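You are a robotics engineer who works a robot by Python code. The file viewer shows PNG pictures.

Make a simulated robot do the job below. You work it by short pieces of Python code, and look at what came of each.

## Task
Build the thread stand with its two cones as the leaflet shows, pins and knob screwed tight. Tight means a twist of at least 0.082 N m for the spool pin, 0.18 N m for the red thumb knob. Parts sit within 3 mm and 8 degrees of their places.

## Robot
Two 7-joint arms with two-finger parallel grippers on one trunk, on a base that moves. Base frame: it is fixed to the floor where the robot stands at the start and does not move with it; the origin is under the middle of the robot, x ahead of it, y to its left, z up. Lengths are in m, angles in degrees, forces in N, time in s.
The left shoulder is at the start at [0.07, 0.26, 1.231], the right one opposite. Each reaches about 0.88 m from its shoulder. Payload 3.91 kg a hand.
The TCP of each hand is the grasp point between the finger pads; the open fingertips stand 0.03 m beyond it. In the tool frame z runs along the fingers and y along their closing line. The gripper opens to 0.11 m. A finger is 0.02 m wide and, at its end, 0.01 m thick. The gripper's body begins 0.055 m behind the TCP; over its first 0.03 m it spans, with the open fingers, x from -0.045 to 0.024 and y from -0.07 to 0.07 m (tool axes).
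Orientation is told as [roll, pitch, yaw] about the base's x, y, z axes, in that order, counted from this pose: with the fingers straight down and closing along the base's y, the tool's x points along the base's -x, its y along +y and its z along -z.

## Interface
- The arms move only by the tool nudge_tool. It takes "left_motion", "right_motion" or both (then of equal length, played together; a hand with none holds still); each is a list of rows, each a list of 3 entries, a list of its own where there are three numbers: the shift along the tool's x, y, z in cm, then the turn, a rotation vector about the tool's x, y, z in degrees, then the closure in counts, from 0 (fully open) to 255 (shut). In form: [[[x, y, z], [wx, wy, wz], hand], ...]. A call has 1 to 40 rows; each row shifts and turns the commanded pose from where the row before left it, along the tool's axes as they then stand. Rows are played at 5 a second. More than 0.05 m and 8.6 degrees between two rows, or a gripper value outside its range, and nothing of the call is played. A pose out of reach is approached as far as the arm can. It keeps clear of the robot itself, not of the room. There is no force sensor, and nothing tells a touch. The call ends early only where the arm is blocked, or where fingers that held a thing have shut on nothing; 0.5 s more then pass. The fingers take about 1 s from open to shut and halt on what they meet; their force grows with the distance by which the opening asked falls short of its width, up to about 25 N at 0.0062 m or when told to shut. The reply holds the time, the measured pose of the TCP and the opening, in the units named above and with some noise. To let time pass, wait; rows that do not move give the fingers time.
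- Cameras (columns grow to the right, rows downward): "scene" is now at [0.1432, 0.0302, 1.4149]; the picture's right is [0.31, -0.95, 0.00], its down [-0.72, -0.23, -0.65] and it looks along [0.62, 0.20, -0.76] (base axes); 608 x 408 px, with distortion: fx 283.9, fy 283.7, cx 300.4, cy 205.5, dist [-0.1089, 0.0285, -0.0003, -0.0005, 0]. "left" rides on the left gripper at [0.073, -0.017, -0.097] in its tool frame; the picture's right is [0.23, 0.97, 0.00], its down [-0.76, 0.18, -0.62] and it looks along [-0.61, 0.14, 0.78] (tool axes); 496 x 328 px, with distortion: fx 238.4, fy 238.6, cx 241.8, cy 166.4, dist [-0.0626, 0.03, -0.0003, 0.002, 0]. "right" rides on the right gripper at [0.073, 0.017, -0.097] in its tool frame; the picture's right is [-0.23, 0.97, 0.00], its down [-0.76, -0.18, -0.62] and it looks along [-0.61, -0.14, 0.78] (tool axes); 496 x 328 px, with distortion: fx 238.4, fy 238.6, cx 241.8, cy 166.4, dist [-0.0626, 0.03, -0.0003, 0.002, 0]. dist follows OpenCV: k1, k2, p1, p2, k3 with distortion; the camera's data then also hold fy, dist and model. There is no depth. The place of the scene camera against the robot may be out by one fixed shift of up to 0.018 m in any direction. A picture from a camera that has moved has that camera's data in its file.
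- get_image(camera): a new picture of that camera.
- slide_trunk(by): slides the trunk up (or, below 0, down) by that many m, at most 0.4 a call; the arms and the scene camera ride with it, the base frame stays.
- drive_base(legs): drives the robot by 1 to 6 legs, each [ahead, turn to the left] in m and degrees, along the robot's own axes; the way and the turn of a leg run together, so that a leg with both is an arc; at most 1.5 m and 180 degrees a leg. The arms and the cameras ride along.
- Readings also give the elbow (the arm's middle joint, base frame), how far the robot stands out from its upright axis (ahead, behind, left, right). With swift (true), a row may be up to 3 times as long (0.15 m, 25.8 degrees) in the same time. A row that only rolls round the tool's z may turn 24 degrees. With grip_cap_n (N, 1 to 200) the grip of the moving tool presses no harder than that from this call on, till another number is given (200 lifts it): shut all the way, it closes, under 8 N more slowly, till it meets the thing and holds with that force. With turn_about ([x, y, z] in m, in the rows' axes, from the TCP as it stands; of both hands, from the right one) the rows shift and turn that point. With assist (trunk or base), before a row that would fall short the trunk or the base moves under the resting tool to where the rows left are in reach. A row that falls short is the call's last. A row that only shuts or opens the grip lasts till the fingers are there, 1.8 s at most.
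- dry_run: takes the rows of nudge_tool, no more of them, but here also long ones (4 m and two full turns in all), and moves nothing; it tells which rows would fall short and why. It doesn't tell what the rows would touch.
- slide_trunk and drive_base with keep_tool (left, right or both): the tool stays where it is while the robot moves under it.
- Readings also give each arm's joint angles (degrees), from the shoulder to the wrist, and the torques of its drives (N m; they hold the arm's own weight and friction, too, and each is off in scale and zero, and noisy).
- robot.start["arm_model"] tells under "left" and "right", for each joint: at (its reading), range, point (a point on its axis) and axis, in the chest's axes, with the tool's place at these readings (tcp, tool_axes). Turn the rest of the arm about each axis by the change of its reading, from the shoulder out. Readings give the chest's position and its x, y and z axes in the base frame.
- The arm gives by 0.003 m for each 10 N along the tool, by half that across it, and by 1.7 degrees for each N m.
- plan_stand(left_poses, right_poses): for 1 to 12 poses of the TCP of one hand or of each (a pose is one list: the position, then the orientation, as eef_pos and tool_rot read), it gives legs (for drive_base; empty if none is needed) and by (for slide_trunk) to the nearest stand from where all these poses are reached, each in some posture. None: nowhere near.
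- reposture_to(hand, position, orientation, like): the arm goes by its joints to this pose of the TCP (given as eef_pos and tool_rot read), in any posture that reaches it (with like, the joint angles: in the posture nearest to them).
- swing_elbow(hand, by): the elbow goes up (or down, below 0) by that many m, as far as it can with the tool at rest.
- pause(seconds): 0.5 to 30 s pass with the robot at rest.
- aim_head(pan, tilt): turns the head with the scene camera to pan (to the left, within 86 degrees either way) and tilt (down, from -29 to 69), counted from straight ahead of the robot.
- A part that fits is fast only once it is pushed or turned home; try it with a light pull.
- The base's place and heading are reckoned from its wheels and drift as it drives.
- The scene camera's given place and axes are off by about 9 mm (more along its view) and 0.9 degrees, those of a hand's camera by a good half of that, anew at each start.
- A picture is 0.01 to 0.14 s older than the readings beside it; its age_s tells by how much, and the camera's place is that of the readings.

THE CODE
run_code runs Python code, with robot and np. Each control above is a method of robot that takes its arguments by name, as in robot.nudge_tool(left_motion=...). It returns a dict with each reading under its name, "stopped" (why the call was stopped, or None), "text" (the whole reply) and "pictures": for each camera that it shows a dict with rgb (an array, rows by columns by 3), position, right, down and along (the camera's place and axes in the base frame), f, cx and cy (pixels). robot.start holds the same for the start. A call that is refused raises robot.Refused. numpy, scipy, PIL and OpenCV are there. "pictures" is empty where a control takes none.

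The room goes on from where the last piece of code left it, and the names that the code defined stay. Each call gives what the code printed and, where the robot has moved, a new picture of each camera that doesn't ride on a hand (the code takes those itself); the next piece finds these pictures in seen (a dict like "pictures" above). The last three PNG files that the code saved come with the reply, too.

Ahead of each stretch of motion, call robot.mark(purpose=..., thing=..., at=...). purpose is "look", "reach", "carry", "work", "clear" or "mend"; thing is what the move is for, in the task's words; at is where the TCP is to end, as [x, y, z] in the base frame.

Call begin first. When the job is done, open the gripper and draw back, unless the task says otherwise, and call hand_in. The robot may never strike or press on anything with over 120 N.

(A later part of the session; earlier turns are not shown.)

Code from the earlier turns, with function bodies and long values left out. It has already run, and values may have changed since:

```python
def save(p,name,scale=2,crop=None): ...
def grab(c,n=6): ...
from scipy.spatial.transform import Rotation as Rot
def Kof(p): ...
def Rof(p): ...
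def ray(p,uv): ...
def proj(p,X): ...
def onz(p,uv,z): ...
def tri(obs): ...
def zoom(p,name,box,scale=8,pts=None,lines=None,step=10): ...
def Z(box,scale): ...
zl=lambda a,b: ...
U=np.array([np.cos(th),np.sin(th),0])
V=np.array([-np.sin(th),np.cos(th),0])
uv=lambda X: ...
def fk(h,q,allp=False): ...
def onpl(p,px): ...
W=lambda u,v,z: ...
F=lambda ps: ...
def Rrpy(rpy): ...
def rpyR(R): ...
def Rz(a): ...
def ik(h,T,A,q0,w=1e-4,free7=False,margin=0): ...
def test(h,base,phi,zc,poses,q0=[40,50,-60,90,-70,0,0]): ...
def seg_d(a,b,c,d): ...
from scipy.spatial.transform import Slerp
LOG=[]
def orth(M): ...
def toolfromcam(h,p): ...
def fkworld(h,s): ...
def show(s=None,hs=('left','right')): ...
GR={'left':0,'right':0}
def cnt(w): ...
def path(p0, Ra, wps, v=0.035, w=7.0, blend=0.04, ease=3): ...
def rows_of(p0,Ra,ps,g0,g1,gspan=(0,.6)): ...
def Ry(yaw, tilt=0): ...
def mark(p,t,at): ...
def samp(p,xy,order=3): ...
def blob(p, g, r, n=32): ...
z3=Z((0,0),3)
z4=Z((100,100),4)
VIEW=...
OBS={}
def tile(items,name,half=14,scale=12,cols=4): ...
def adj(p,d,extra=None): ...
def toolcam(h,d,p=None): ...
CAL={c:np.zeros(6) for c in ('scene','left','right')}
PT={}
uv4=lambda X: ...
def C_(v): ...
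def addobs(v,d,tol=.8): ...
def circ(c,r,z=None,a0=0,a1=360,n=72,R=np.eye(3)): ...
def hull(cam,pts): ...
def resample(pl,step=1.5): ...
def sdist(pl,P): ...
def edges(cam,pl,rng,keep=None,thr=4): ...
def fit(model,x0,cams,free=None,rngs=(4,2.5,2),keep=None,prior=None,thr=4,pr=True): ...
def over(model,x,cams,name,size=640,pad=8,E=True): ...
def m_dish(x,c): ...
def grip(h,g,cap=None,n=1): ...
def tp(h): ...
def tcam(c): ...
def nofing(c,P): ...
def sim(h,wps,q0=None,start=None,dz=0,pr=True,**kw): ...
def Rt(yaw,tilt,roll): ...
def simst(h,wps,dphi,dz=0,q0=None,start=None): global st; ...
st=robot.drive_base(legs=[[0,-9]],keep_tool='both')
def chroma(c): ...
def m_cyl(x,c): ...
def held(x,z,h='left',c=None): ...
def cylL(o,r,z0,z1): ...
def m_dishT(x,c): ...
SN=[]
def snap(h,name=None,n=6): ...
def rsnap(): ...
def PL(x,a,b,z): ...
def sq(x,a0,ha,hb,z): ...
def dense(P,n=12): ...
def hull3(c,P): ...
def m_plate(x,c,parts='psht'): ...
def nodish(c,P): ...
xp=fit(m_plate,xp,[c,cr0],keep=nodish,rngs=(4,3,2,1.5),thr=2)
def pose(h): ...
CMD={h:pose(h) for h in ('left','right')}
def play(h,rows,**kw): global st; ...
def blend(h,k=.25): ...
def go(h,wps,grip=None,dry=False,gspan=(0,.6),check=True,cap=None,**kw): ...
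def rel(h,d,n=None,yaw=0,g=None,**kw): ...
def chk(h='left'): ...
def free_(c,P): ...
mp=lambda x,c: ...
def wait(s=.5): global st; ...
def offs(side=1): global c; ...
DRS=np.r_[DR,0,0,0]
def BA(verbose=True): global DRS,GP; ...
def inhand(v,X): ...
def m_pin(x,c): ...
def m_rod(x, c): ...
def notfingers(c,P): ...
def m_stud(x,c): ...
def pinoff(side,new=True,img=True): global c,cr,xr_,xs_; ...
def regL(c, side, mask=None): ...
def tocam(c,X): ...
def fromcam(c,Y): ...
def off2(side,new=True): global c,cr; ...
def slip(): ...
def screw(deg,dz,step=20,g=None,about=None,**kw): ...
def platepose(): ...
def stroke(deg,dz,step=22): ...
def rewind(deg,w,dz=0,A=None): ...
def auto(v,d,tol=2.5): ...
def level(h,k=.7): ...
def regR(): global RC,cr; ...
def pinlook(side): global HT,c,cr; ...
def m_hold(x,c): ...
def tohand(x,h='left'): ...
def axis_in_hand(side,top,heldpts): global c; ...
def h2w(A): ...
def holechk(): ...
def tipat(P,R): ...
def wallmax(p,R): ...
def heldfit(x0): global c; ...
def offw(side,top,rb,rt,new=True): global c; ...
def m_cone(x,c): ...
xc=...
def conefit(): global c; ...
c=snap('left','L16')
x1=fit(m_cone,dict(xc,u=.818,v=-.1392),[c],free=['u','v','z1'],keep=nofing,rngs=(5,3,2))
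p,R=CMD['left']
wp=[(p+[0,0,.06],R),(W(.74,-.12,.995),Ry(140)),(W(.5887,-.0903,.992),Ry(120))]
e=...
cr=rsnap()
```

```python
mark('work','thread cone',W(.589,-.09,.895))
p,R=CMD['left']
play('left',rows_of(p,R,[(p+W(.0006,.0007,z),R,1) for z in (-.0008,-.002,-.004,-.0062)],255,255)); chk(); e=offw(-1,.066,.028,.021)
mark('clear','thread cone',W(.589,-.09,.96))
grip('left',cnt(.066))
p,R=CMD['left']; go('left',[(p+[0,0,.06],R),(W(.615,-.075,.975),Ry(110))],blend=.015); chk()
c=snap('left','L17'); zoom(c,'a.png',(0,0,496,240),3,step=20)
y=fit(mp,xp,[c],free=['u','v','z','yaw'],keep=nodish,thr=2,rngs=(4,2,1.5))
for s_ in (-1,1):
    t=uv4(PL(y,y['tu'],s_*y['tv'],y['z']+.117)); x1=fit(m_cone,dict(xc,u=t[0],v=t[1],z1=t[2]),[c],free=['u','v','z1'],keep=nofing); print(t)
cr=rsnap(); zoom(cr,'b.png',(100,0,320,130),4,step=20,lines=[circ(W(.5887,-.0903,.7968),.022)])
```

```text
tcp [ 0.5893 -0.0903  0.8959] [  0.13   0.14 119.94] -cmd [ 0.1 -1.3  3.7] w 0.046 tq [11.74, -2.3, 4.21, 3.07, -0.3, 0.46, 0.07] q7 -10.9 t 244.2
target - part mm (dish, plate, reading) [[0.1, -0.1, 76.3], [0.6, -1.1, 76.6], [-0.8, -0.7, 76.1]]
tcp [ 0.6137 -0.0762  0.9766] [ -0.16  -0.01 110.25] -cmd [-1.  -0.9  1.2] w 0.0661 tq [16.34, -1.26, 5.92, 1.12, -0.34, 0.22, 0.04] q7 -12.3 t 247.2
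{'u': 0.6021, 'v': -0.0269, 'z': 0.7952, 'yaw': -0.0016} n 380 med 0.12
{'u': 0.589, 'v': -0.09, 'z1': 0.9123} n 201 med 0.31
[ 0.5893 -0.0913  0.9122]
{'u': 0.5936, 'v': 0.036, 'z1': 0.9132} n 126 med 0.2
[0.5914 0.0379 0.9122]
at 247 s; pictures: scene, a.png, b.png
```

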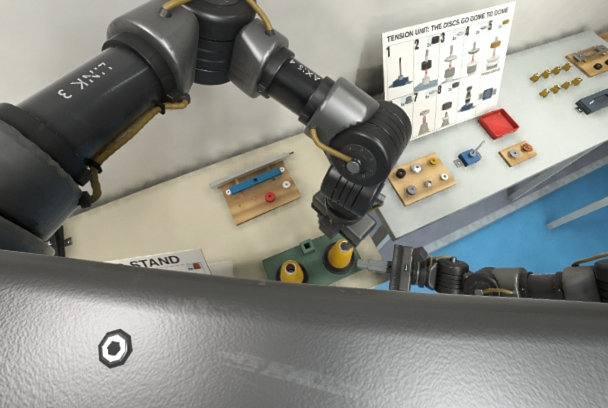

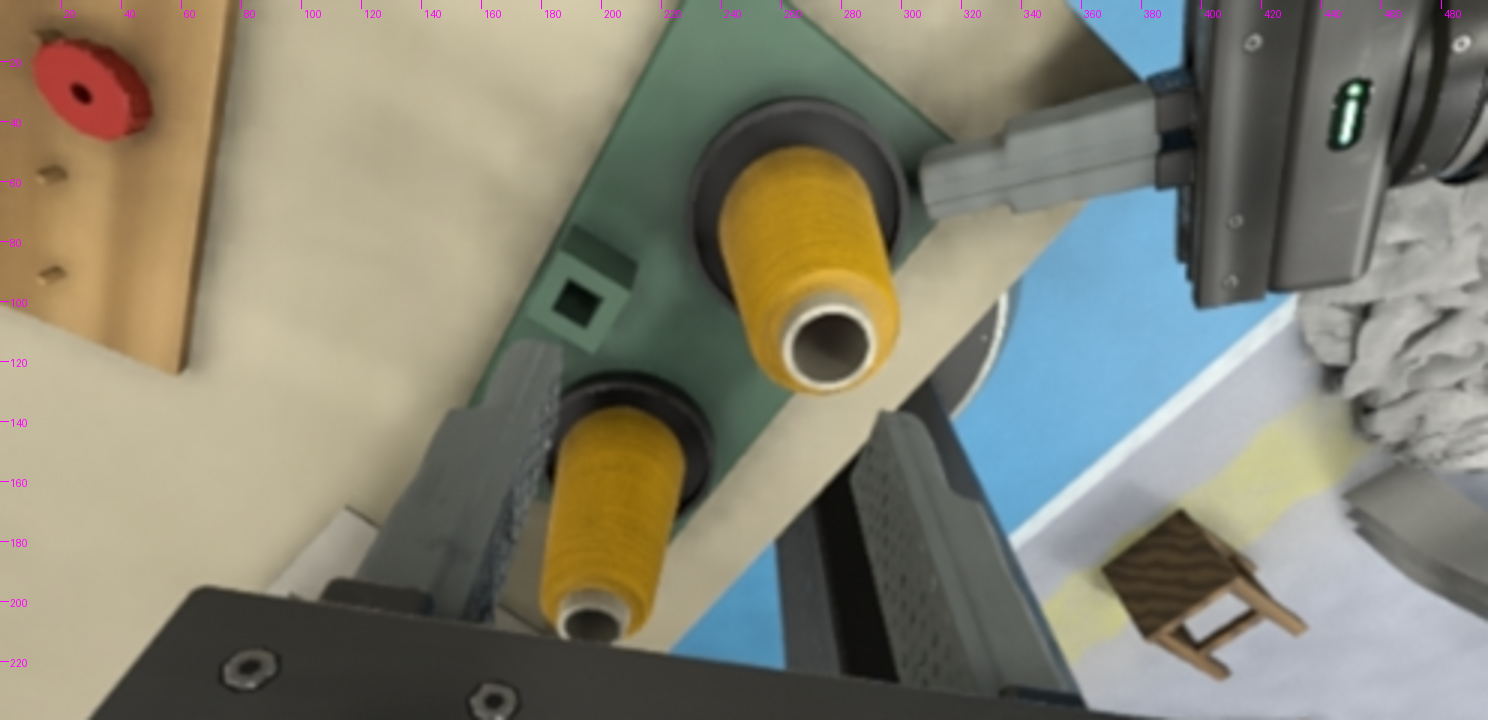

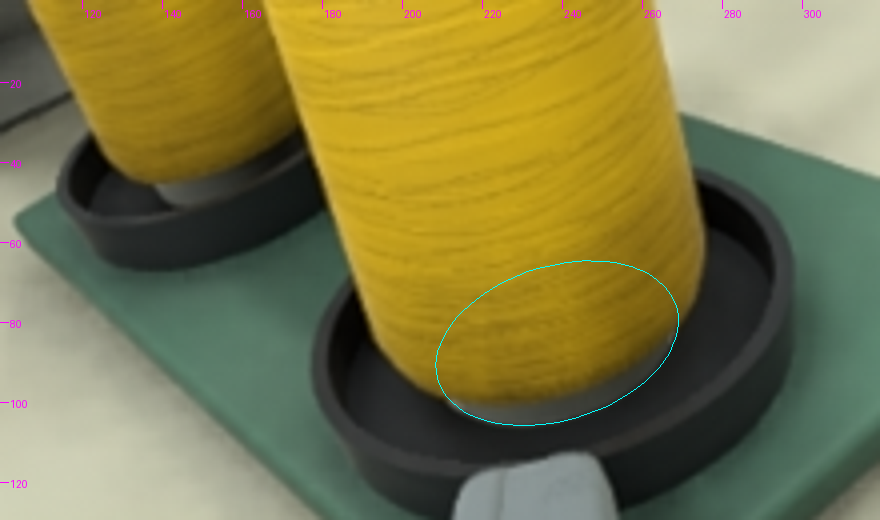

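```python
def MP(x,s,a,b): return W(x['u'],x['v'],x['z'])+Rz(x['yaw']*573)@W(a,-s,b)   # s from the foot toward the stud
def mbox(x,s0,s1,h): return np.array([MP(x,s,a*h,b*h) for s in (s0,s1) for a in (-1,1) for b in (-1,1)])
def m_mast(x,c): return [hull3(c,mbox(x,0,x['L'],x['h']))]
def C2(v):
    c=C_(v); s=VIEW[v][2]
    if s<2:
        dr=DRS[3*s:3*s+3]; Rr=Rz(-np.degrees(dr[2])); c['position']=Rr@(c['position']-[.7+dr[0],.25+dr[1],0])+[.7,.25,0]
        for k in ('right','down','along'): c[k]=Rr@c[k]
    return c
cs=[C2(v) for v in ('L2','R2','L3','L4','L9','L13','L16')]
X,e=tri([(cs[0],z3(273,287)),(cs[1],z3(862,366)),(C2('S3'),z4(904,215))]); print('stud tip',uv4(X),e)
X,e=tri([(cs[0],z3(628,224)),(cs[1],z3(1176,184)),(cs[2],z3(795,386)),(cs[3],z3(831,616))]); print('foot top',uv4(X),e)
xm=fit(m_mast,dict(u=uv4(X)[0],v=uv4(X)[1],z=X[2]-.007,yaw=.0038,L=.25,h=.007),cs,keep=nofing,rngs=(4,2.5,1.5)); over(m_mast,xm,cs[:3],'a.png',size=500)
tile([(cs[0],(98,94)),(cs[1],(294,117))],'b.png',half=14,scale=20)
```

```text
stud tip [ 0.9293 -0.1116  0.8037] [[0.0, 0.0], [0.0, -0.1], [0.0, -0.1]]
foot top [0.9206 0.151  0.8065] [[-0.3, -0.3], [0.2, 0.1], [-0.1, 0.0], [0.6, -0.4]]
{'u': 0.9205, 'v': 0.1516, 'z': 0.8033, 'yaw': 0.0037, 'L': 0.2447, 'h': 0.007} n 813 med 0.13
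at 247 s; pictures: a.png, b.png
```

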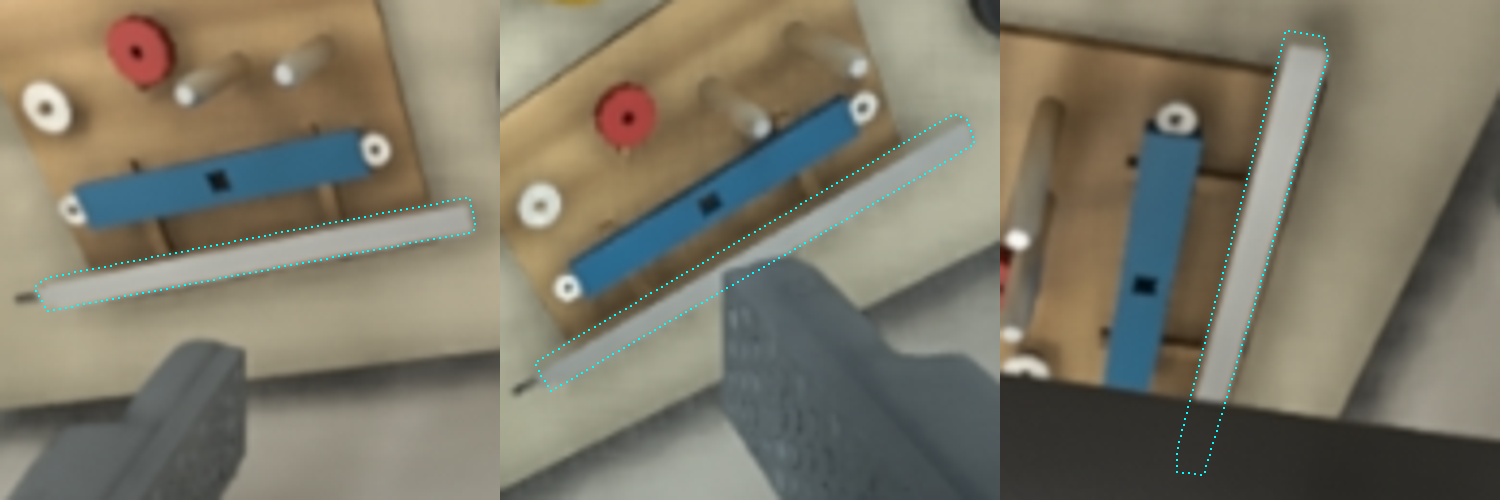

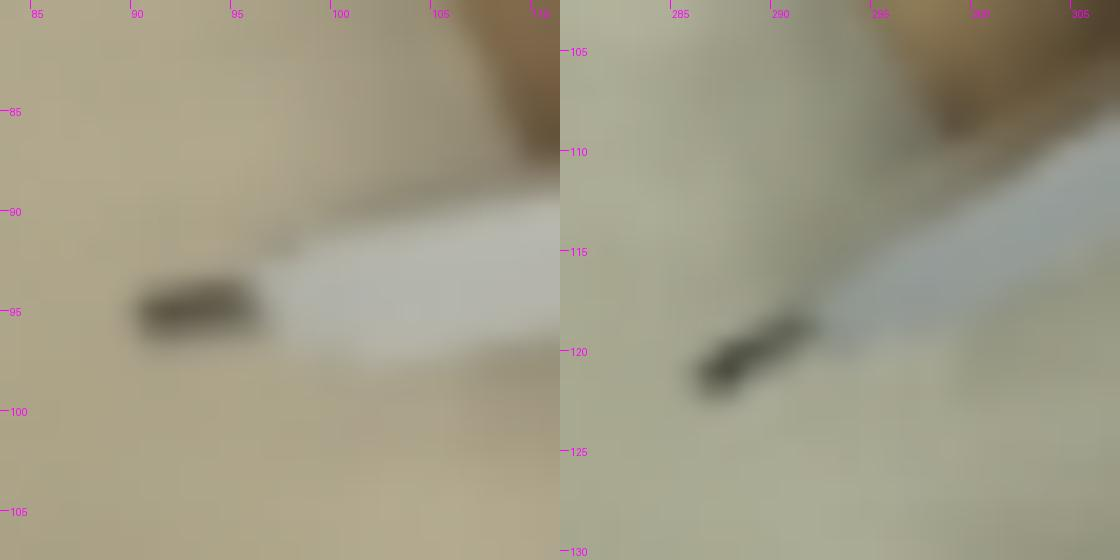

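```python
def simu(h,wps,q0=None,start=None,**kw):
    p0,Ra=start or CMD[h]; q=np.array(st[h+'_joint angles'] if q0 is None else q0,float); C=orth(np.array(st['chest axes']).T); cp=np.array(st['chest position']); M=[]
    for p,R,f in path(p0,Ra,wps,**kw):
        q,e=ik(h,C.T@(p-cp),C.T@R,q,w=2e-4,margin=.4); M.append([uv4(C@a+cp) for a in fk(h,q,True)[2][3:6]])
    M=np.array(M); print('    max u elbow/j5/j6',M[:,:,0].max(0),'end',M[-1].round(2).tolist())
pyaw=xp['yaw']*573; SK=PL(xp,xp['su'],0,xp['z']+xp['sh']); print('socket',uv4(SK),pyaw)
for al in (0,15,28):
    Rg=Ry(90+xm['yaw']*573,al); G=MP(xm,.125,0,0); pg=G-.02*Rg[:,2]
    Rp=Rt(180+pyaw,90-al,180); pp=SK+[0,0,.125-.032]-.02*Rp[:,2]
    print('alpha',al)
    q=sim('left',[(W(.8,-.03,.95),Ry(95,al/2)),(pg+[0,0,.08],Rg),(pg,Rg)],start=CMD['left'])
    mid=Slerp([0,1],Rot.from_matrix([Rg,Rp]))
    wp=[(pg+W(-.01,0,.07),Rg),(W(.82,0,.99),mid(.3).as_matrix()),(pp+W(.03,0,.075),mid(.95).as_matrix()),(pp+[0,0,.05],Rp),(pp,Rp)]
    sim('left',wp,q0=q,start=(pg,Rg)); simu('left',wp,q0=q,start=(pg,Rg))
Rh2=Rt(20,72,180); Pc2=W(.553,-.028,.793); ph2=Pc2-.03*Rh2[:,2]+.0096*Rh2[:,0]
p,R=CMD['right']; wpr=[(p+W(-.012,-.008,.025),R),(W(.49,-.09,.84),Rt(35,72,180)),(ph2+W(-.01,-.003,.022),Rh2),(ph2+[0,0,.004],Rh2)]
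sim('right',wpr); go('right',wpr,dry=True)
zoom(C2('L4'),'a.png',(255,185,300,230),10,step=5)
```

```text
socket [ 0.6443 -0.0265  0.8246] -0.902362998008518
alpha 0
left 15 rows; q [  73.   13. -129.   64.  -45.    2.  -91.] err 0.000 elbow [0.88 0.19 1.25] leaflet 0.24 
    min [  73.  -11. -129.   64.  -72.  -14.  -91.] max [  85.   17. -112.  107.  -45.    2.  -14.]
left 25 rows; q [  60.    1. -135.   48.  -12.   93. -155.] err 0.000 elbow [0.81 0.14 1.17] leaflet 0.18 
    min [  60.    1. -135.   48.  -49.   -1. -155.] max [  86.   30. -118.   97.  -12.   93.  -87.]
    max u elbow/j5/j6 [0.9171 0.9227 0.9244] end [[0.81, 0.14, 1.17], [0.85, 0.0, 0.99], [0.85, -0.03, 0.92]]
alpha 15
left 15 rows; q [  71.   -2. -139.   44.  -57.   17.  -92.] err 0.000 elbow [0.83 0.11 1.24] leaflet 0.24 
    min [  71.  -11. -139.   44.  -72.  -14.  -92.] max [  85.    6. -112.  107.  -57.   17.  -14.]
left 25 rows; q [  69.    5. -133.   65.  -24.   72. -163.] err 0.000 elbow [0.85 0.15 1.22] leaflet 0.23 
    min [  69.   -2. -138.   46.  -61.   10. -163.] max [  90.   23. -120.   95.  -24.   72.  -85.]
    max u elbow/j5/j6 [0.9122 0.9063 0.9264] end [[0.85, 0.15, 1.22], [0.85, -0.01, 1.05], [0.85, -0.03, 0.97]]
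alpha 28
left 15 rows; q [  63.  -13. -147.   19.  -69.   26. -102.] err 0.188 elbow [0.76 0.06 1.19] leaflet 0.19 
    min [  63.  -14. -147.   19.  -76.  -13. -104.] max [  85.   -1. -112.  107.  -69.   29.  -14.]
left 25 rows; q [  71.    8. -123.   75.  -41.   52. -169.] err 0.168 elbow [0.86 0.16 1.24] leaflet 0.20 
    min [  64.  -14. -147.   20.  -76.   14. -169.] max [  88.   19. -114.   93.  -41.   52.  -94.]
    max u elbow/j5/j6 [0.9048 0.8899 0.9201] end [[0.86, 0.16, 1.24], [0.84, -0.02, 1.09], [0.83, -0.03, 1.02]]
right 9 rows; q [   4.   30. -100.   92.   47.    2. -159.] err 0.000 elbow [ 0.23 -0.3   1.04] leaflet 0.41 
    min [   4.   30. -109.   87.   17.    2. -161.] max [  29.   47. -100.  100.   47.   27. -149.]
DRY 10 every row is in reach
at 247 s; pictures: scene, a.png
```

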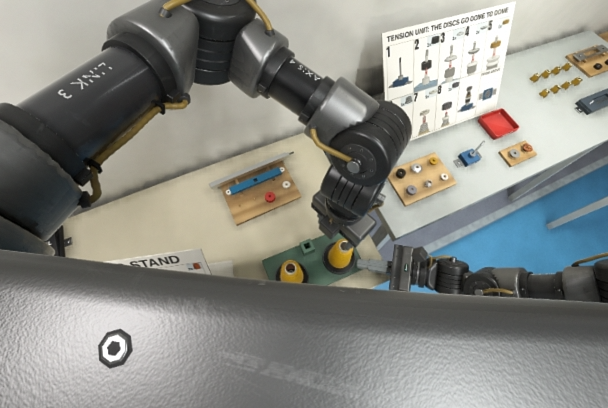

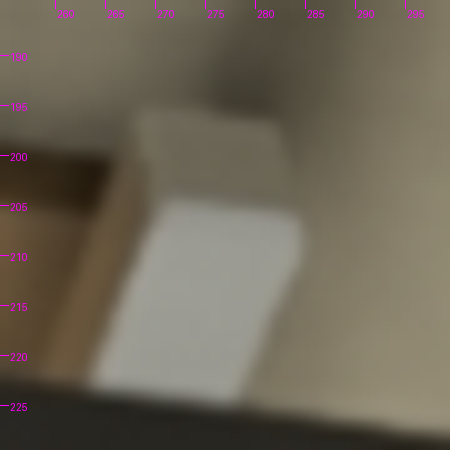

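```python
def go2(wl,wr,gl=None,gr=None,kl={},kr={}):
    global st
    R_={}
    for h,w_,g,k in (('left',wl,gl,kl),('right',wr,gr,kr)):
        R_[h]=rows_of(*CMD[h],path(*CMD[h],w_,**k),GR[h],GR[h] if g is None else g,(.1,.7))
    n=max(map(len,R_.values()))
    for h in R_: R_[h]+=[[[0,0,0],[0,0,0],R_[h][-1][2]]]*(n-len(R_[h]))
    r=robot.dry_run(left_motion=R_['left'],right_motion=R_['right']); assert 'every row is in reach' in r['text'],r['text']
    st=robot.nudge_tool(left_motion=R_['left'],right_motion=R_['right']); LOG.append({k:v for k,v in st.items() if k!='pictures'})
    for h,w_ in (('left',wl),('right',wr)): CMD[h]=(np.array(w_[-1][0]),w_[-1][1]); GR[h]=R_[h][-1][2]; blend(h)
    assert not st['stopped'],st['text']
al=10; Rg=Ry(90+xm['yaw']*573,al); G=MP(xm,.125,0,0); pg=G-.02*Rg[:,2]
Rh2=Rt(20,71,180); ph2=Pc2-.03*Rh2[:,2]+.0096*Rh2[:,0]
p,R=CMD['right']; wpr=[(p+W(-.008,-.004,.025),R),(W(.495,-.09,.84),Rt(35,71,180)),(ph2+W(-.008,-.003,.022),Rh2),(ph2+[0,0,.004],Rh2)]
mark('reach','mast',pg)
go2([(W(.8,-.03,.96),Ry(98,5)),(pg+[0,0,.11],Rg),(pg+[0,0,.075],Rg)],wpr,gl=cnt(.026),kl=dict(blend=.025),kr=dict(v=.02,blend=.012))
rel('right',(0,0,-.008),n=4); chk('right'); chk()
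RC=snap('right'); cr=RC; c=snap('left','L18'); zoom(c,'a.png',(0,0,496,240),3,step=20); zoom(cr,'b.png',(60,0,420,170),4,step=20)
```

```text
tcp [ 0.5314 -0.0358  0.8123] [  -0.13   71.95 -160.24] -cmd [2.  1.2 4.3] w 0.0 tq [-0.93, 6.29, -0.13, 1.67, -0.31, -1.2, 0.21] q7 -159.4 t 251.7
tcp [0.927  0.0217 0.897 ] [ 0.05 -9.88 92.19] -cmd [ 1.2 -1.1 -0.8] w 0.0264 tq [21.42, 0.17, 3.48, -0.47, -0.54, 0.14, 0.08] q7 -86.0 t 251.7
at 252 s; pictures: scene, a.png, b.png
```

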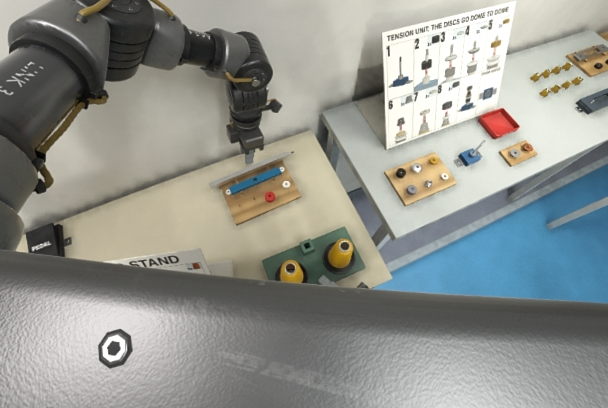

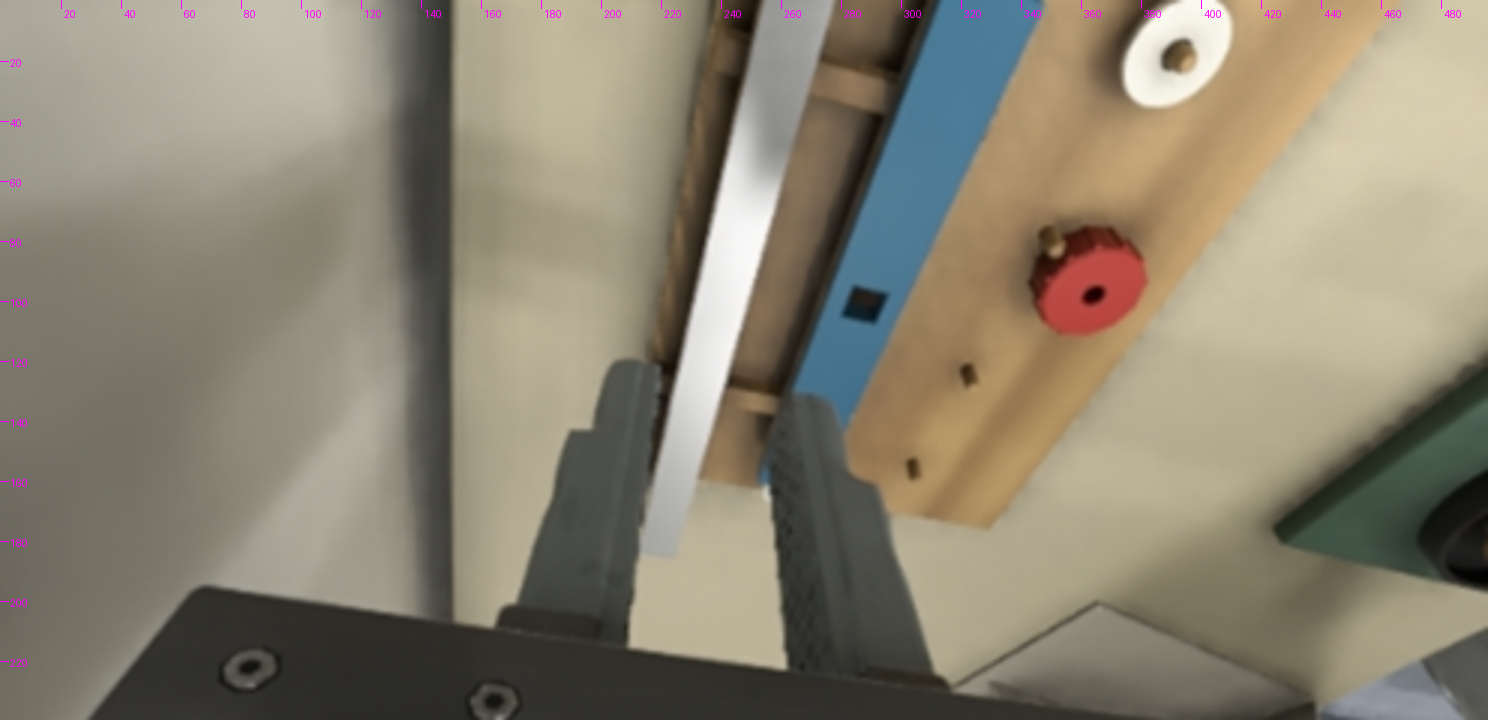

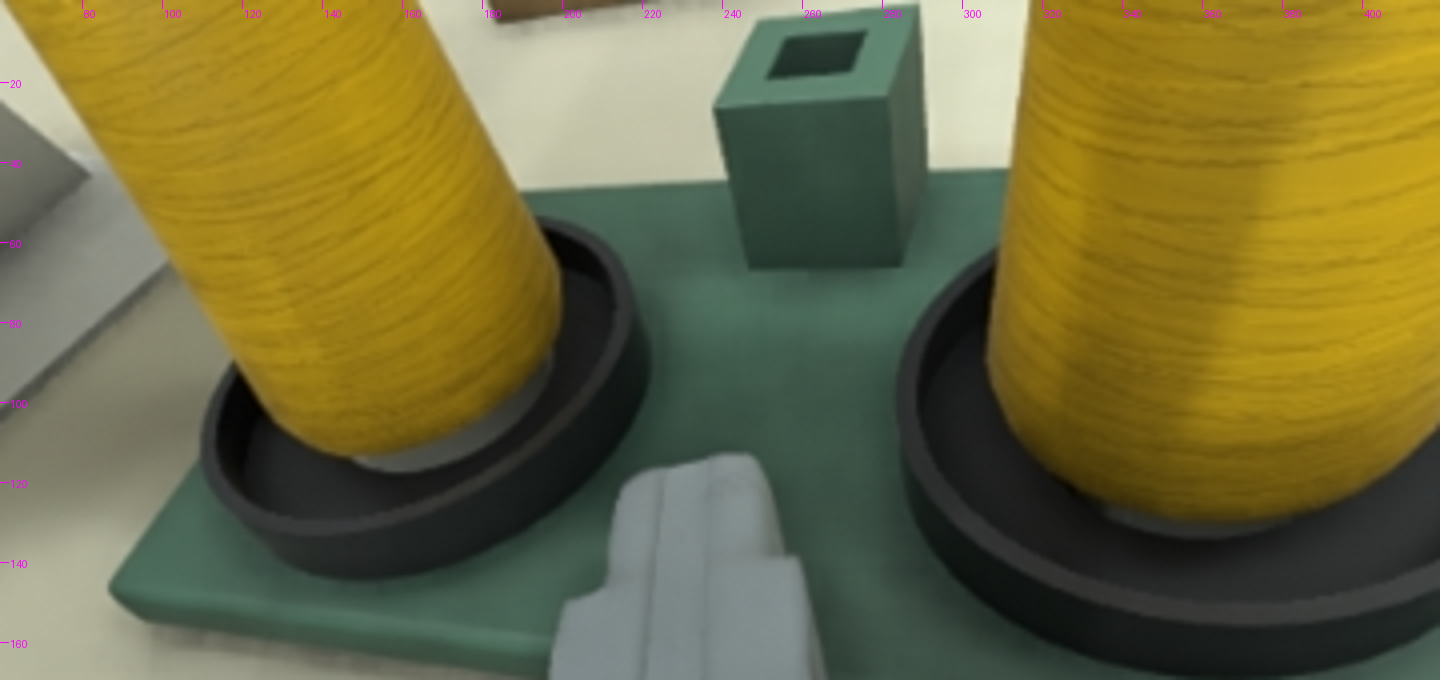

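```python
auto('L18',dict(barh=6,knob=3.6,wash=17)); c=C_('L18')
xm1=fit(m_mast,xm,[c]+[C2(v) for v in ('L2','R2','L3','L4','L9','L13','L16')],keep=nofing,rngs=(2,1.5))
def truetool(c):
    q=toolcam(c['h'],CAL[c['h']]); R=Rof(c)@Rof(q).T; return c['position']-R@q['position'],R
p,R=truetool(c); G=MP(xm1,.125,0,0); e=uv4(G-.02*R[:,2]-p); print(e)
rel('left',(e[0]*.6,e[1]*.6,e[2]),n=8); chk()
c=snap('left','L19'); zoom(c,'a.png',(100,0,496,240),3,step=20,lines=[mbox(xm1,0,.24,.007)[[1,5]],mbox(xm1,0,.24,.007)[[3,7]]],pts=np.array([PT['barh'],PT['knob']]))
```

```text
L18 [-0.5 -0.1 -0.3  0.1  0.1  0.6] {'barh': [0.4, 0.1], 'knob': [0.2, -0.0], 'wash': [-0.4, -0.1]}
{'u': 0.9208, 'v': 0.1511, 'z': 0.803, 'yaw': 0.0037, 'L': 0.2459, 'h': 0.007} n 1048 med 0.12
[-0.0013  0.0015 -0.0738]
tcp [0.9253 0.0236 0.8243] [  0.13 -10.02  92.17] -cmd [ 0.2 -0.   0.3] w 0.0264 tq [21.2, -1.05, 2.79, -0.42, -0.54, 0.05, 0.14] q7 -96.0 t 253.7
at 254 s; pictures: scene, a.png
```

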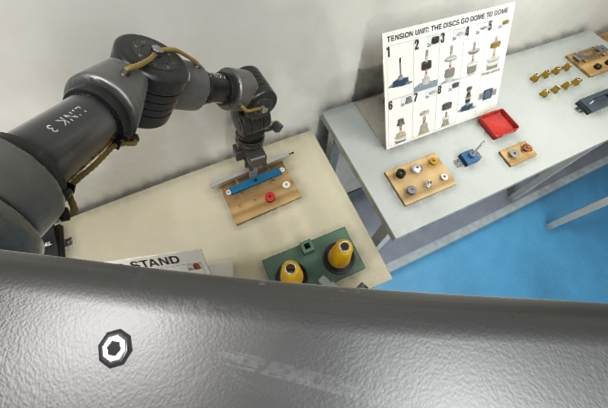

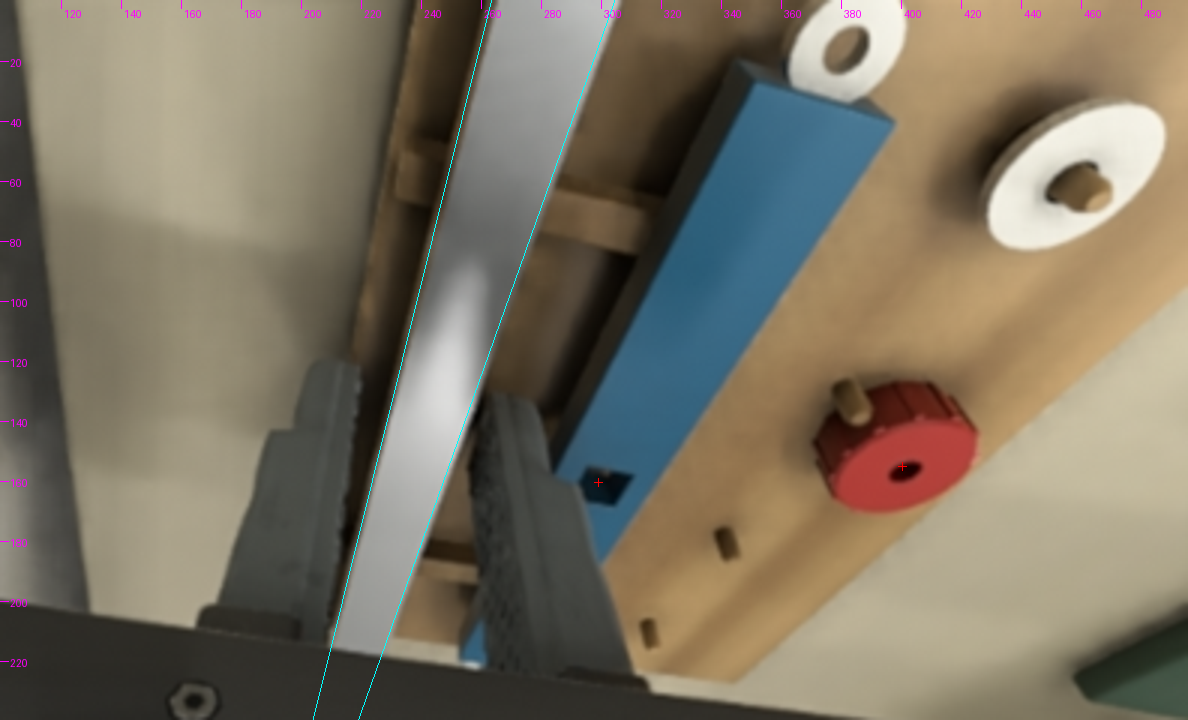

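```python
auto('L19',dict(barh=7.3,knob=4.6,eyeR=7.8),tol=2); cg=C_('L19'); p,R=truetool(cg)
FOOT=R.T@(MP(xm1,0,0,0)-p); AX=R.T@(MP(xm1,1,0,0)-MP(xm1,0,0,0)); print('foot in tool',FOOT,'axis',AX)
FOOT[1]=0; AX[1]=0; AX/=np.linalg.norm(AX)
grip('left',255,cap=200); chk(); assert .011<st['left_gripper_width']<.015
def m_mh(x,c):
    ax=Rot.from_rotvec([0,x['a']*10,x['b']*10]).as_matrix()@AX; n=np.cross(ax,[0,1,0]); g=FOOT+AX*.125+[0,x['y'],x['z']]
    return [proj(c,np.array([g+ax*s+np.array([0,k*.007,0])-n*.007 for s in np.linspace(-.055,.06,12)])) for k in (-1,1)]
def mastcheck():
    global c
    c=snap('left'); q=toolcam('left',CAL['left'],c); return fit(m_mh,dict(a=0,b=0,y=0,z=0),[q],keep=nofing,rngs=(3,2,1.5))
m0=mastcheck()
Rp=Rt(180+pyaw,90-al,180); print('axis at place',Rp@AX); pp=SK-Rp@FOOT
mark('carry','mast',pp-[0,0,.032])
p,R=CMD['left']; mid=Slerp([0,1],Rot.from_matrix([R,Rp]))
wp=[(p+W(-.005,0,.07),R),(W(.83,0,.99),mid(.3).as_matrix()),(pp+W(.04,0,.05),mid(.93).as_matrix()),(pp+[0,0,.03],Rp),(pp+[0,0,.008],Rp)]
for a,b,_ in path(p,R,wp,blend=.02)[::2]: print(uv(a+b@FOOT),uv(a+b@(FOOT+AX*.263)))
```

```text
far L19 eyeR [0.1235 2.7346] 7.556223384749511
L19 [ 0.7 -0.1 -0.4 -0.2 -0.6 -0.2] {'barh': [-0.3, 0.0], 'knob': [0.0, -0.2], 'eyeR': [0.1, 0.0]}
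foot in tool [-0.1224  0.0002  0.043 ] axis [ 0.9846  0.001  -0.175 ]
tcp [0.925  0.0237 0.8243] [  0.11 -10.03  92.18] -cmd [-0.   0.1  0.3] w 0.0134 tq [21.14, 0.4, 3.09, -0.17, -0.44, 0.14, 0.07] q7 -95.9 t 254.3
{'a': -0.0006, 'b': 0.0001, 'y': 0.0001, 'z': -0.0008} n 125 med 0.11
axis at place [0.0014 0.0004 1.    ]
[0.92  0.152 0.808] [ 0.93  -0.111  0.809]
[0.917 0.152 0.851] [ 0.927 -0.111  0.852]
[0.902 0.143 0.885] [ 0.888 -0.118  0.91 ]
[0.88  0.127 0.903] [ 0.837 -0.124  0.966]
[0.855 0.108 0.918] [ 0.79  -0.125  1.022]
[0.836 0.089 0.906] [ 0.757 -0.117  1.05 ]
[0.813 0.067 0.893] [ 0.729 -0.104  1.074]
[0.786 0.045 0.883] [ 0.708 -0.089  1.095]
[0.756 0.022 0.876] [ 0.691 -0.072  1.113]
[ 0.721 -0.001  0.873] [ 0.68  -0.053  1.128]
[ 0.674 -0.021  0.866] [ 0.662 -0.035  1.128]
[ 0.644 -0.026  0.838] [ 0.645 -0.026  1.101]
at 254 s; pictures: scene
```

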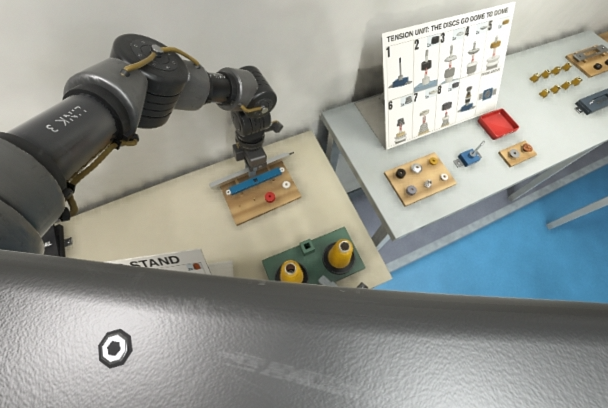

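```python
OBS.pop(('L19','eyeR'))
go('left',wp,blend=.02); chk(); show(hs=['left']); m1=mastcheck(); zoom(c,'a.png',(0,0,496,240),2.5,step=20)
cr=rsnap(); zoom(cr,'b.png',(225,0,305,70),12,step=5)
sc=adj(grab('scene'),CAL['scene']); m=proj(sc,SK)[0]; zoom(sc,'c.png',(m[0]-20,m[1]-20,m[0]+20,m[1]+20),16,step=5)
```

```text
tcp [ 0.6681 -0.0261  0.9614] [-0.34 80.22 -1.04] -cmd [2.  0.6 0.6] w 0.0134 tq [20.09, -0.01, 4.83, 2.09, 0.13, 1.32, 0.0] q7 -162.5 t 259.5
t 259.5 stopped None
left uvz [ 0.6674 -0.0255  0.9618] rot [-0.5, 80.2, 16.8] w 0.0134 
  q [70.2, 7.2, -129.4, 68.0, -27.3, 75.3, -162.5] tq [20.09, -0.01, 4.83, 2.09, 0.13, 1.32, 0.0] elb [0.855 0.154 1.234]
{'a': -0.0021, 'b': 0.0004, 'y': -0.0018, 'z': -0.0089} n 113 med 0.1
at 260 s; pictures: scene, a.png, b.png, c.png
```

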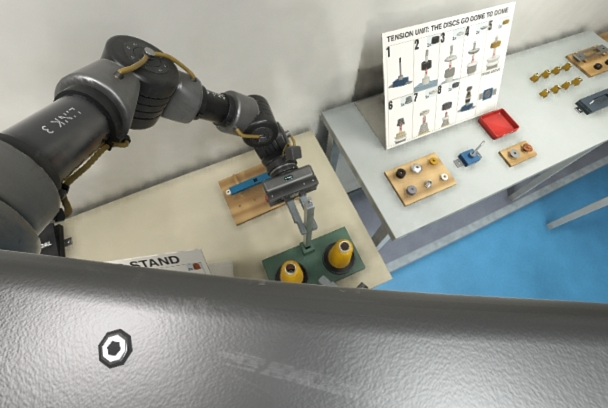

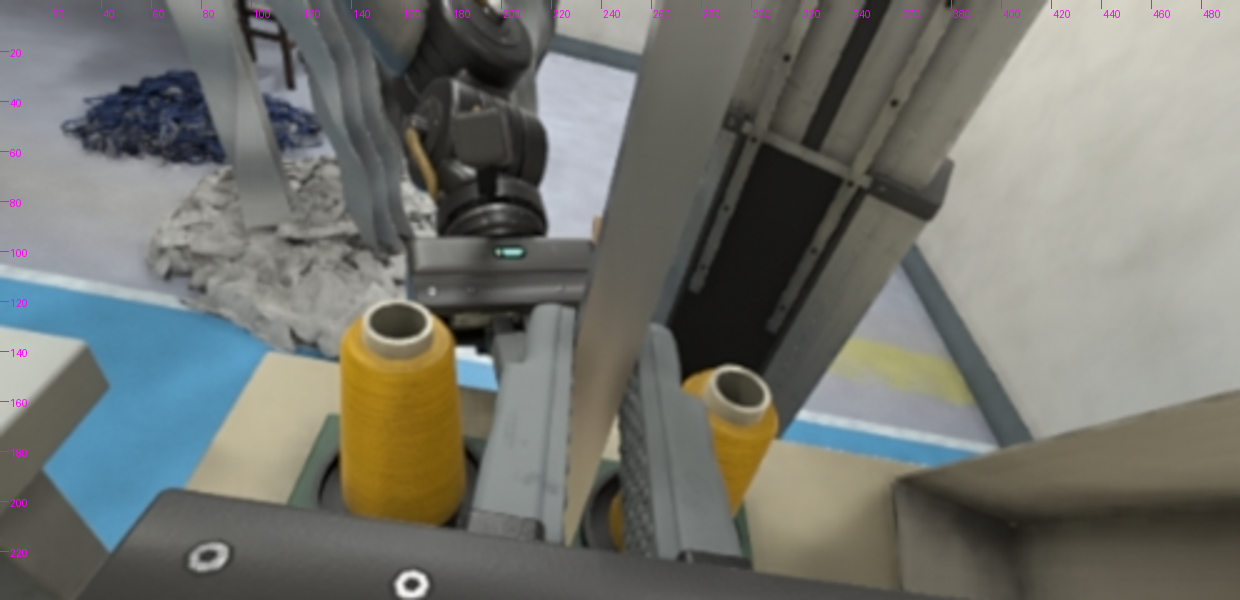

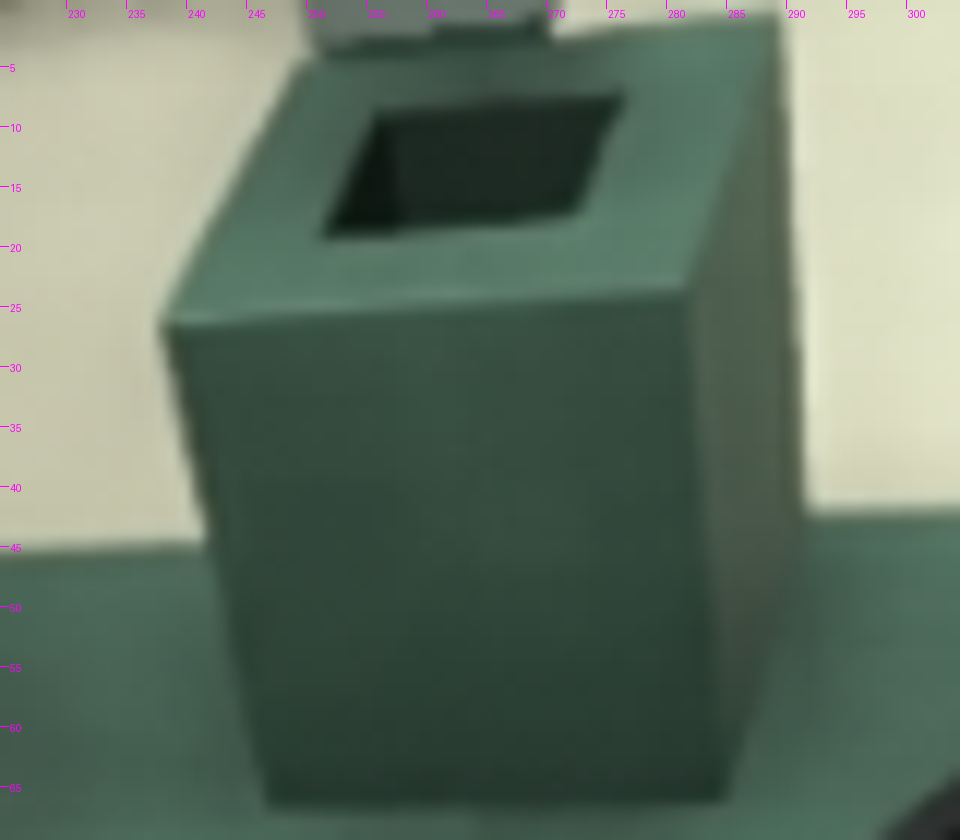

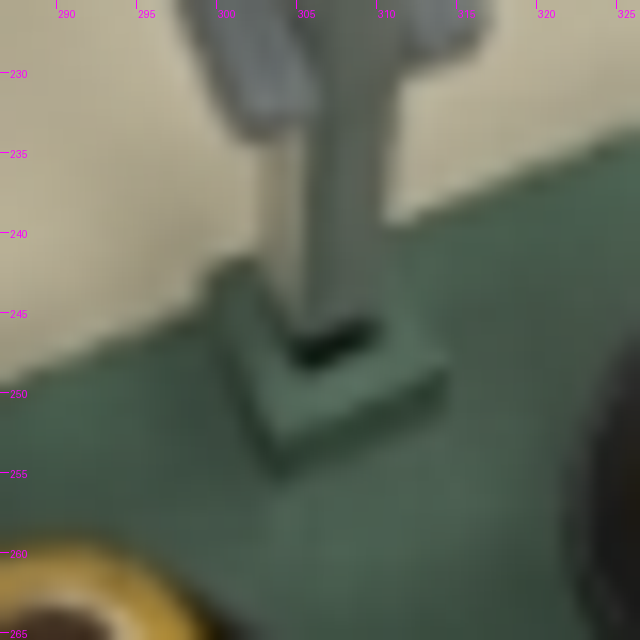

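```python
def m_sock(x,c_):
    z=x['z']+x['sh']; return [hull3(c_,np.r_[sq(x,x['su'],x['s'],x['s'],x['z']+x['dz']),sq(x,x['su'],x['s'],x['s'],z)]),proj(c_,dense(sq(x,x['su'],x['hs'],x['hs'],z),3))]
RC0=dict(RC)
ysk=fit(m_sock,dict(xp,dz=.001),[RC0],free=['u','v','z','yaw','hs','dz'],rngs=(4,2,1.5),thr=2)
SKr=PL(ysk,ysk['su'],0,ysk['z']+ysk['sh']); print('socket in right cam frame',uv4(SKr))
def footR(pa,pb,gap):
    a,b=onz(RC0,pa,SKr[2]+gap),onz(RC0,pb,SKr[2]+gap); w=np.linalg.norm(a-b); m=uv4((a+b)/2-SKr)
    print('gap',gap*1000,'width',round(w*1000,1),'foot centre - socket mm',((m+[w/2,0,0])*1000)[:2],'yaw',np.degrees(np.arctan2(-(a-b)@U,(a-b)@V)).round(1))
for g in (.008,.009,.010): footR((251.0,4.4),(270.6,3.2),g)
footR((251.0,19.6),(272.9,17.6),0)
def footL():
    p,R=pose('left'); f=uv4(p+R@FOOT-SK); print('foot - socket by readings mm',f*1000,'lean deg',np.degrees(uv4(R@AX)[:2]).round(2)); return f
footL()
def m_mh(x,c):
    ax=Rot.from_rotvec([0,x['a']*10,x['b']*10]).as_matrix()@AX; n=np.cross(ax,[0,1,0]); g=FOOT+AX*.125+[0,x['y'],x['z']]
    return [proj(c,np.array([g+ax*s+np.array([0,k*.007,0])-k*n*.007 for s in np.linspace(-.055,.06,12)])) for k in (-1,1)]
over(m_mh,dict(a=0,b=0,y=0,z=0),[toolcam('left',CAL['left'],c)],'a.png',size=900)
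```

```text
{'u': 0.5991, 'v': -0.0272, 'z': 0.7916, 'yaw': -0.0014, 'hs': 0.0072, 'dz': 0.0014} n 172 med 0.1
socket in right cam frame [ 0.6416 -0.0278  0.8243]
gap 8.0 width 13.2 foot centre - socket mm [1.9094 0.    ] yaw -5.7
gap 9.0 width 13.0 foot centre - socket mm [-0.4867 -0.7   ] yaw -5.7
gap 10.0 width 12.8 foot centre - socket mm [-2.9829 -1.4   ] yaw -5.7
gap 0 width 14.8 foot centre - socket mm [ 0.3022 -0.1   ] yaw 0.3
foot - socket by readings mm [2.2 0.5 8.9] lean deg [0.3  0.05]
at 260 s; pictures: a.png
```

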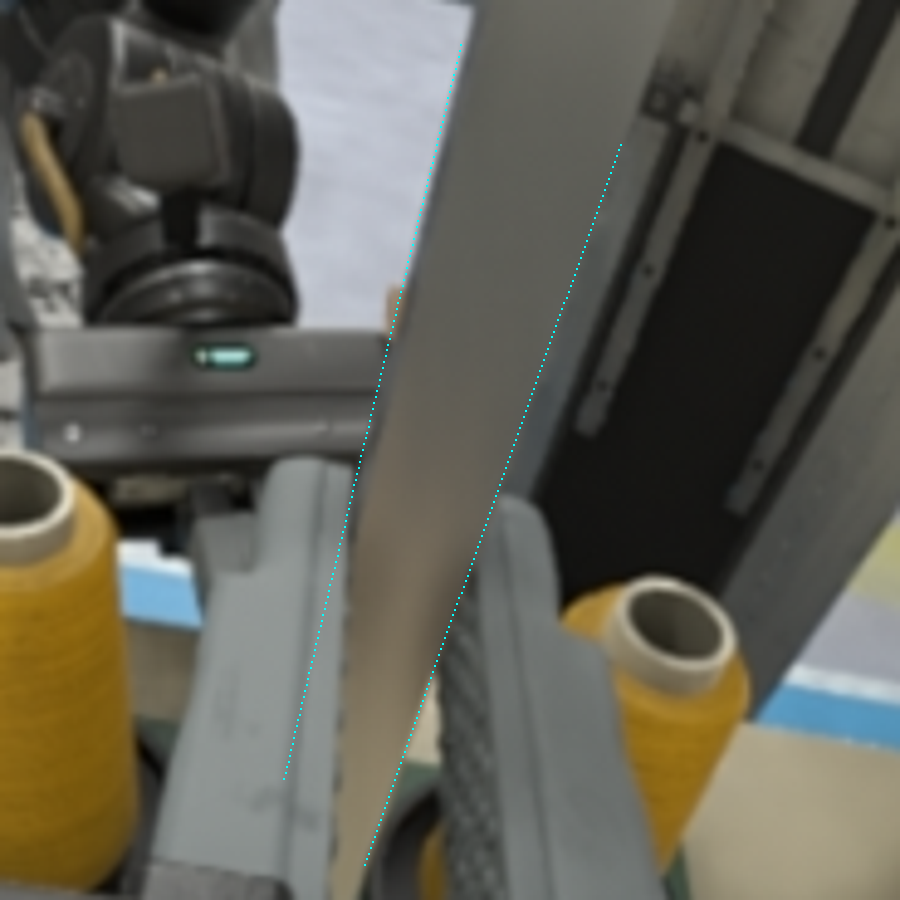

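```python
rel('left',(-.0011,0,-.0062),n=4); chk(); footL()
def m_foot(x,c_):
    Rr=Rz(pyaw); o=SKc[c_['h']]+W(x['u'],x['v'],x['g'])
    P=np.array([o+Rr@W(a*h,b*h,z) for h,z in ((x['hb'],0),(.007,x['ch']),(.007,.09)) for a in (-1,1) for b in (-1,1)])
    return [hull3(c_,P)]
def footlook(x0):
    global cr,sc,SKc
    cr=dict(RC0,rgb=snap('right')['rgb']); sc=adj(grab('scene',10),CAL['scene']); sc['h']='scene'
    m=proj(sc,SK)[0]
    def kp(c_,P): return ((np.abs(P[:,0]-m[0])>5)|(P[:,1]>m[1]+1))&(P[:,1]<278)&(P[:,1]>m[1]-12)
    y=fit(lambda x,c_:m_plate(x,c_,'ps'),xp,[sc],free=['u','v'],keep=kp,rngs=(2,1.5,1.2),thr=3,pr=False)
    y2=fit(lambda x,c_:m_sock(x,c_)[:1],ysk,[cr],free=['v','z'],keep=lambda c_,P:P[:,1]>8,rngs=(2,1.5),thr=2,pr=False)
    SKc=dict(scene=PL(y,y['su'],0,y['z']+y['sh']),right=PL(y2,y2['su'],0,y2['z']+y2['sh']))
    x=fit(m_foot,x0,[cr,sc],free=['u','v','g'],keep=lambda c_,P:(P[:,1]>m[1]-11)|(c_['h']=='right'),rngs=(1.5,1.2),thr=2)
    tile([(cr,(263,16),dict(lines=[sq(dict(ysk,u=ysk['u']+x['u'],v=ysk['v']+x['v']),ysk['su'],x['hb'],x['hb'],SKr[2]+x['g'])])),(cr,(263,16)),(sc,m)],'a.png',half=20,scale=13); return x
f=footL(); xf=footlook(dict(u=f[0],v=f[1]-.0004,g=f[2]-.0008,hb=.0063,ch=.0015))
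```

```text
tcp [ 0.6651 -0.0276  0.9547] [-0.19 80.18 -0.89] -cmd [ 0.1 -1.   0.1] w 0.0134 tq [19.35, -0.88, 4.98, 1.87, 0.28, 1.34, 0.09] q7 -162.8 t 260.6
foot - socket by readings mm [-0.7 -0.9  2.1] lean deg [0.26 0.03]
foot - socket by readings mm [-0.7 -0.9  2.1] lean deg [0.26 0.03]
{'u': 0.0015, 'v': -0.0001, 'g': 0.001} n 52 med 0.22
at 261 s; pictures: scene, a.png
```

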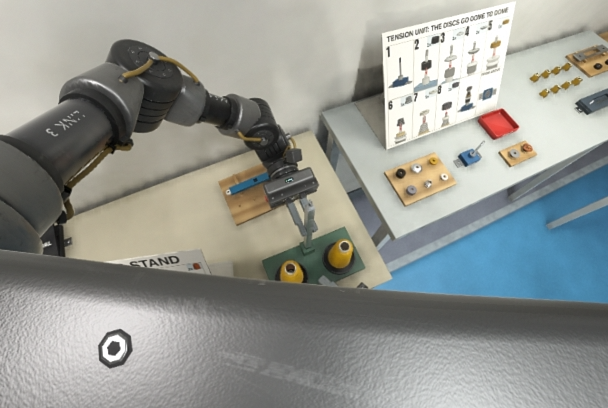

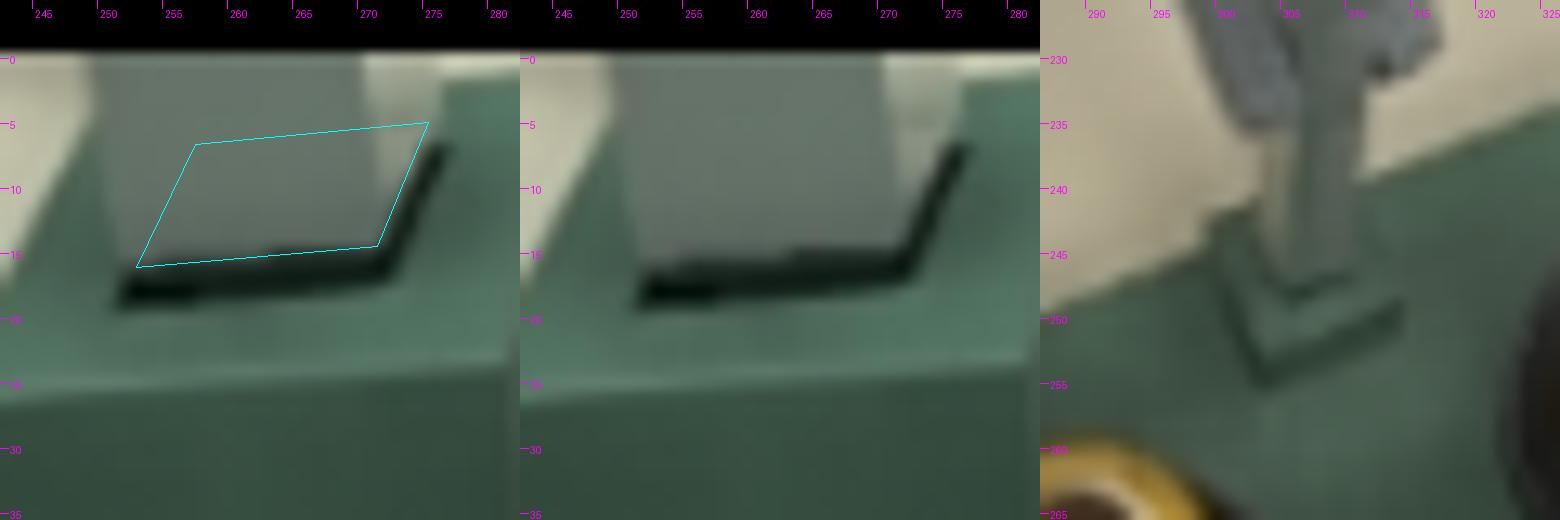

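```python
p,R=CMD['left']
play('left',rows_of(p,R,[(p+W(0,.0003,z),R,1) for z in (-.0004,-.0012,-.0022,-.0035)],255,255)); chk(); f=footL()
cr=dict(RC0,rgb=snap('right')['rgb']); zoom(cr,'a.png',(235,0,295,35),14,step=5)
```

```text
tcp [ 0.6651 -0.0264  0.9507] [ 0.01 80.42 -0.79] -cmd [ 0.1 -0.1 -0.4] w 0.0134 tq [20.08, -0.74, 4.44, 1.71, 0.25, 1.11, 0.04] q7 -162.9 t 261.8
foot - socket by readings mm [-1.2  0.4 -1.8] lean deg [ 0.5  -0.01]
at 262 s; pictures: scene, a.png
```

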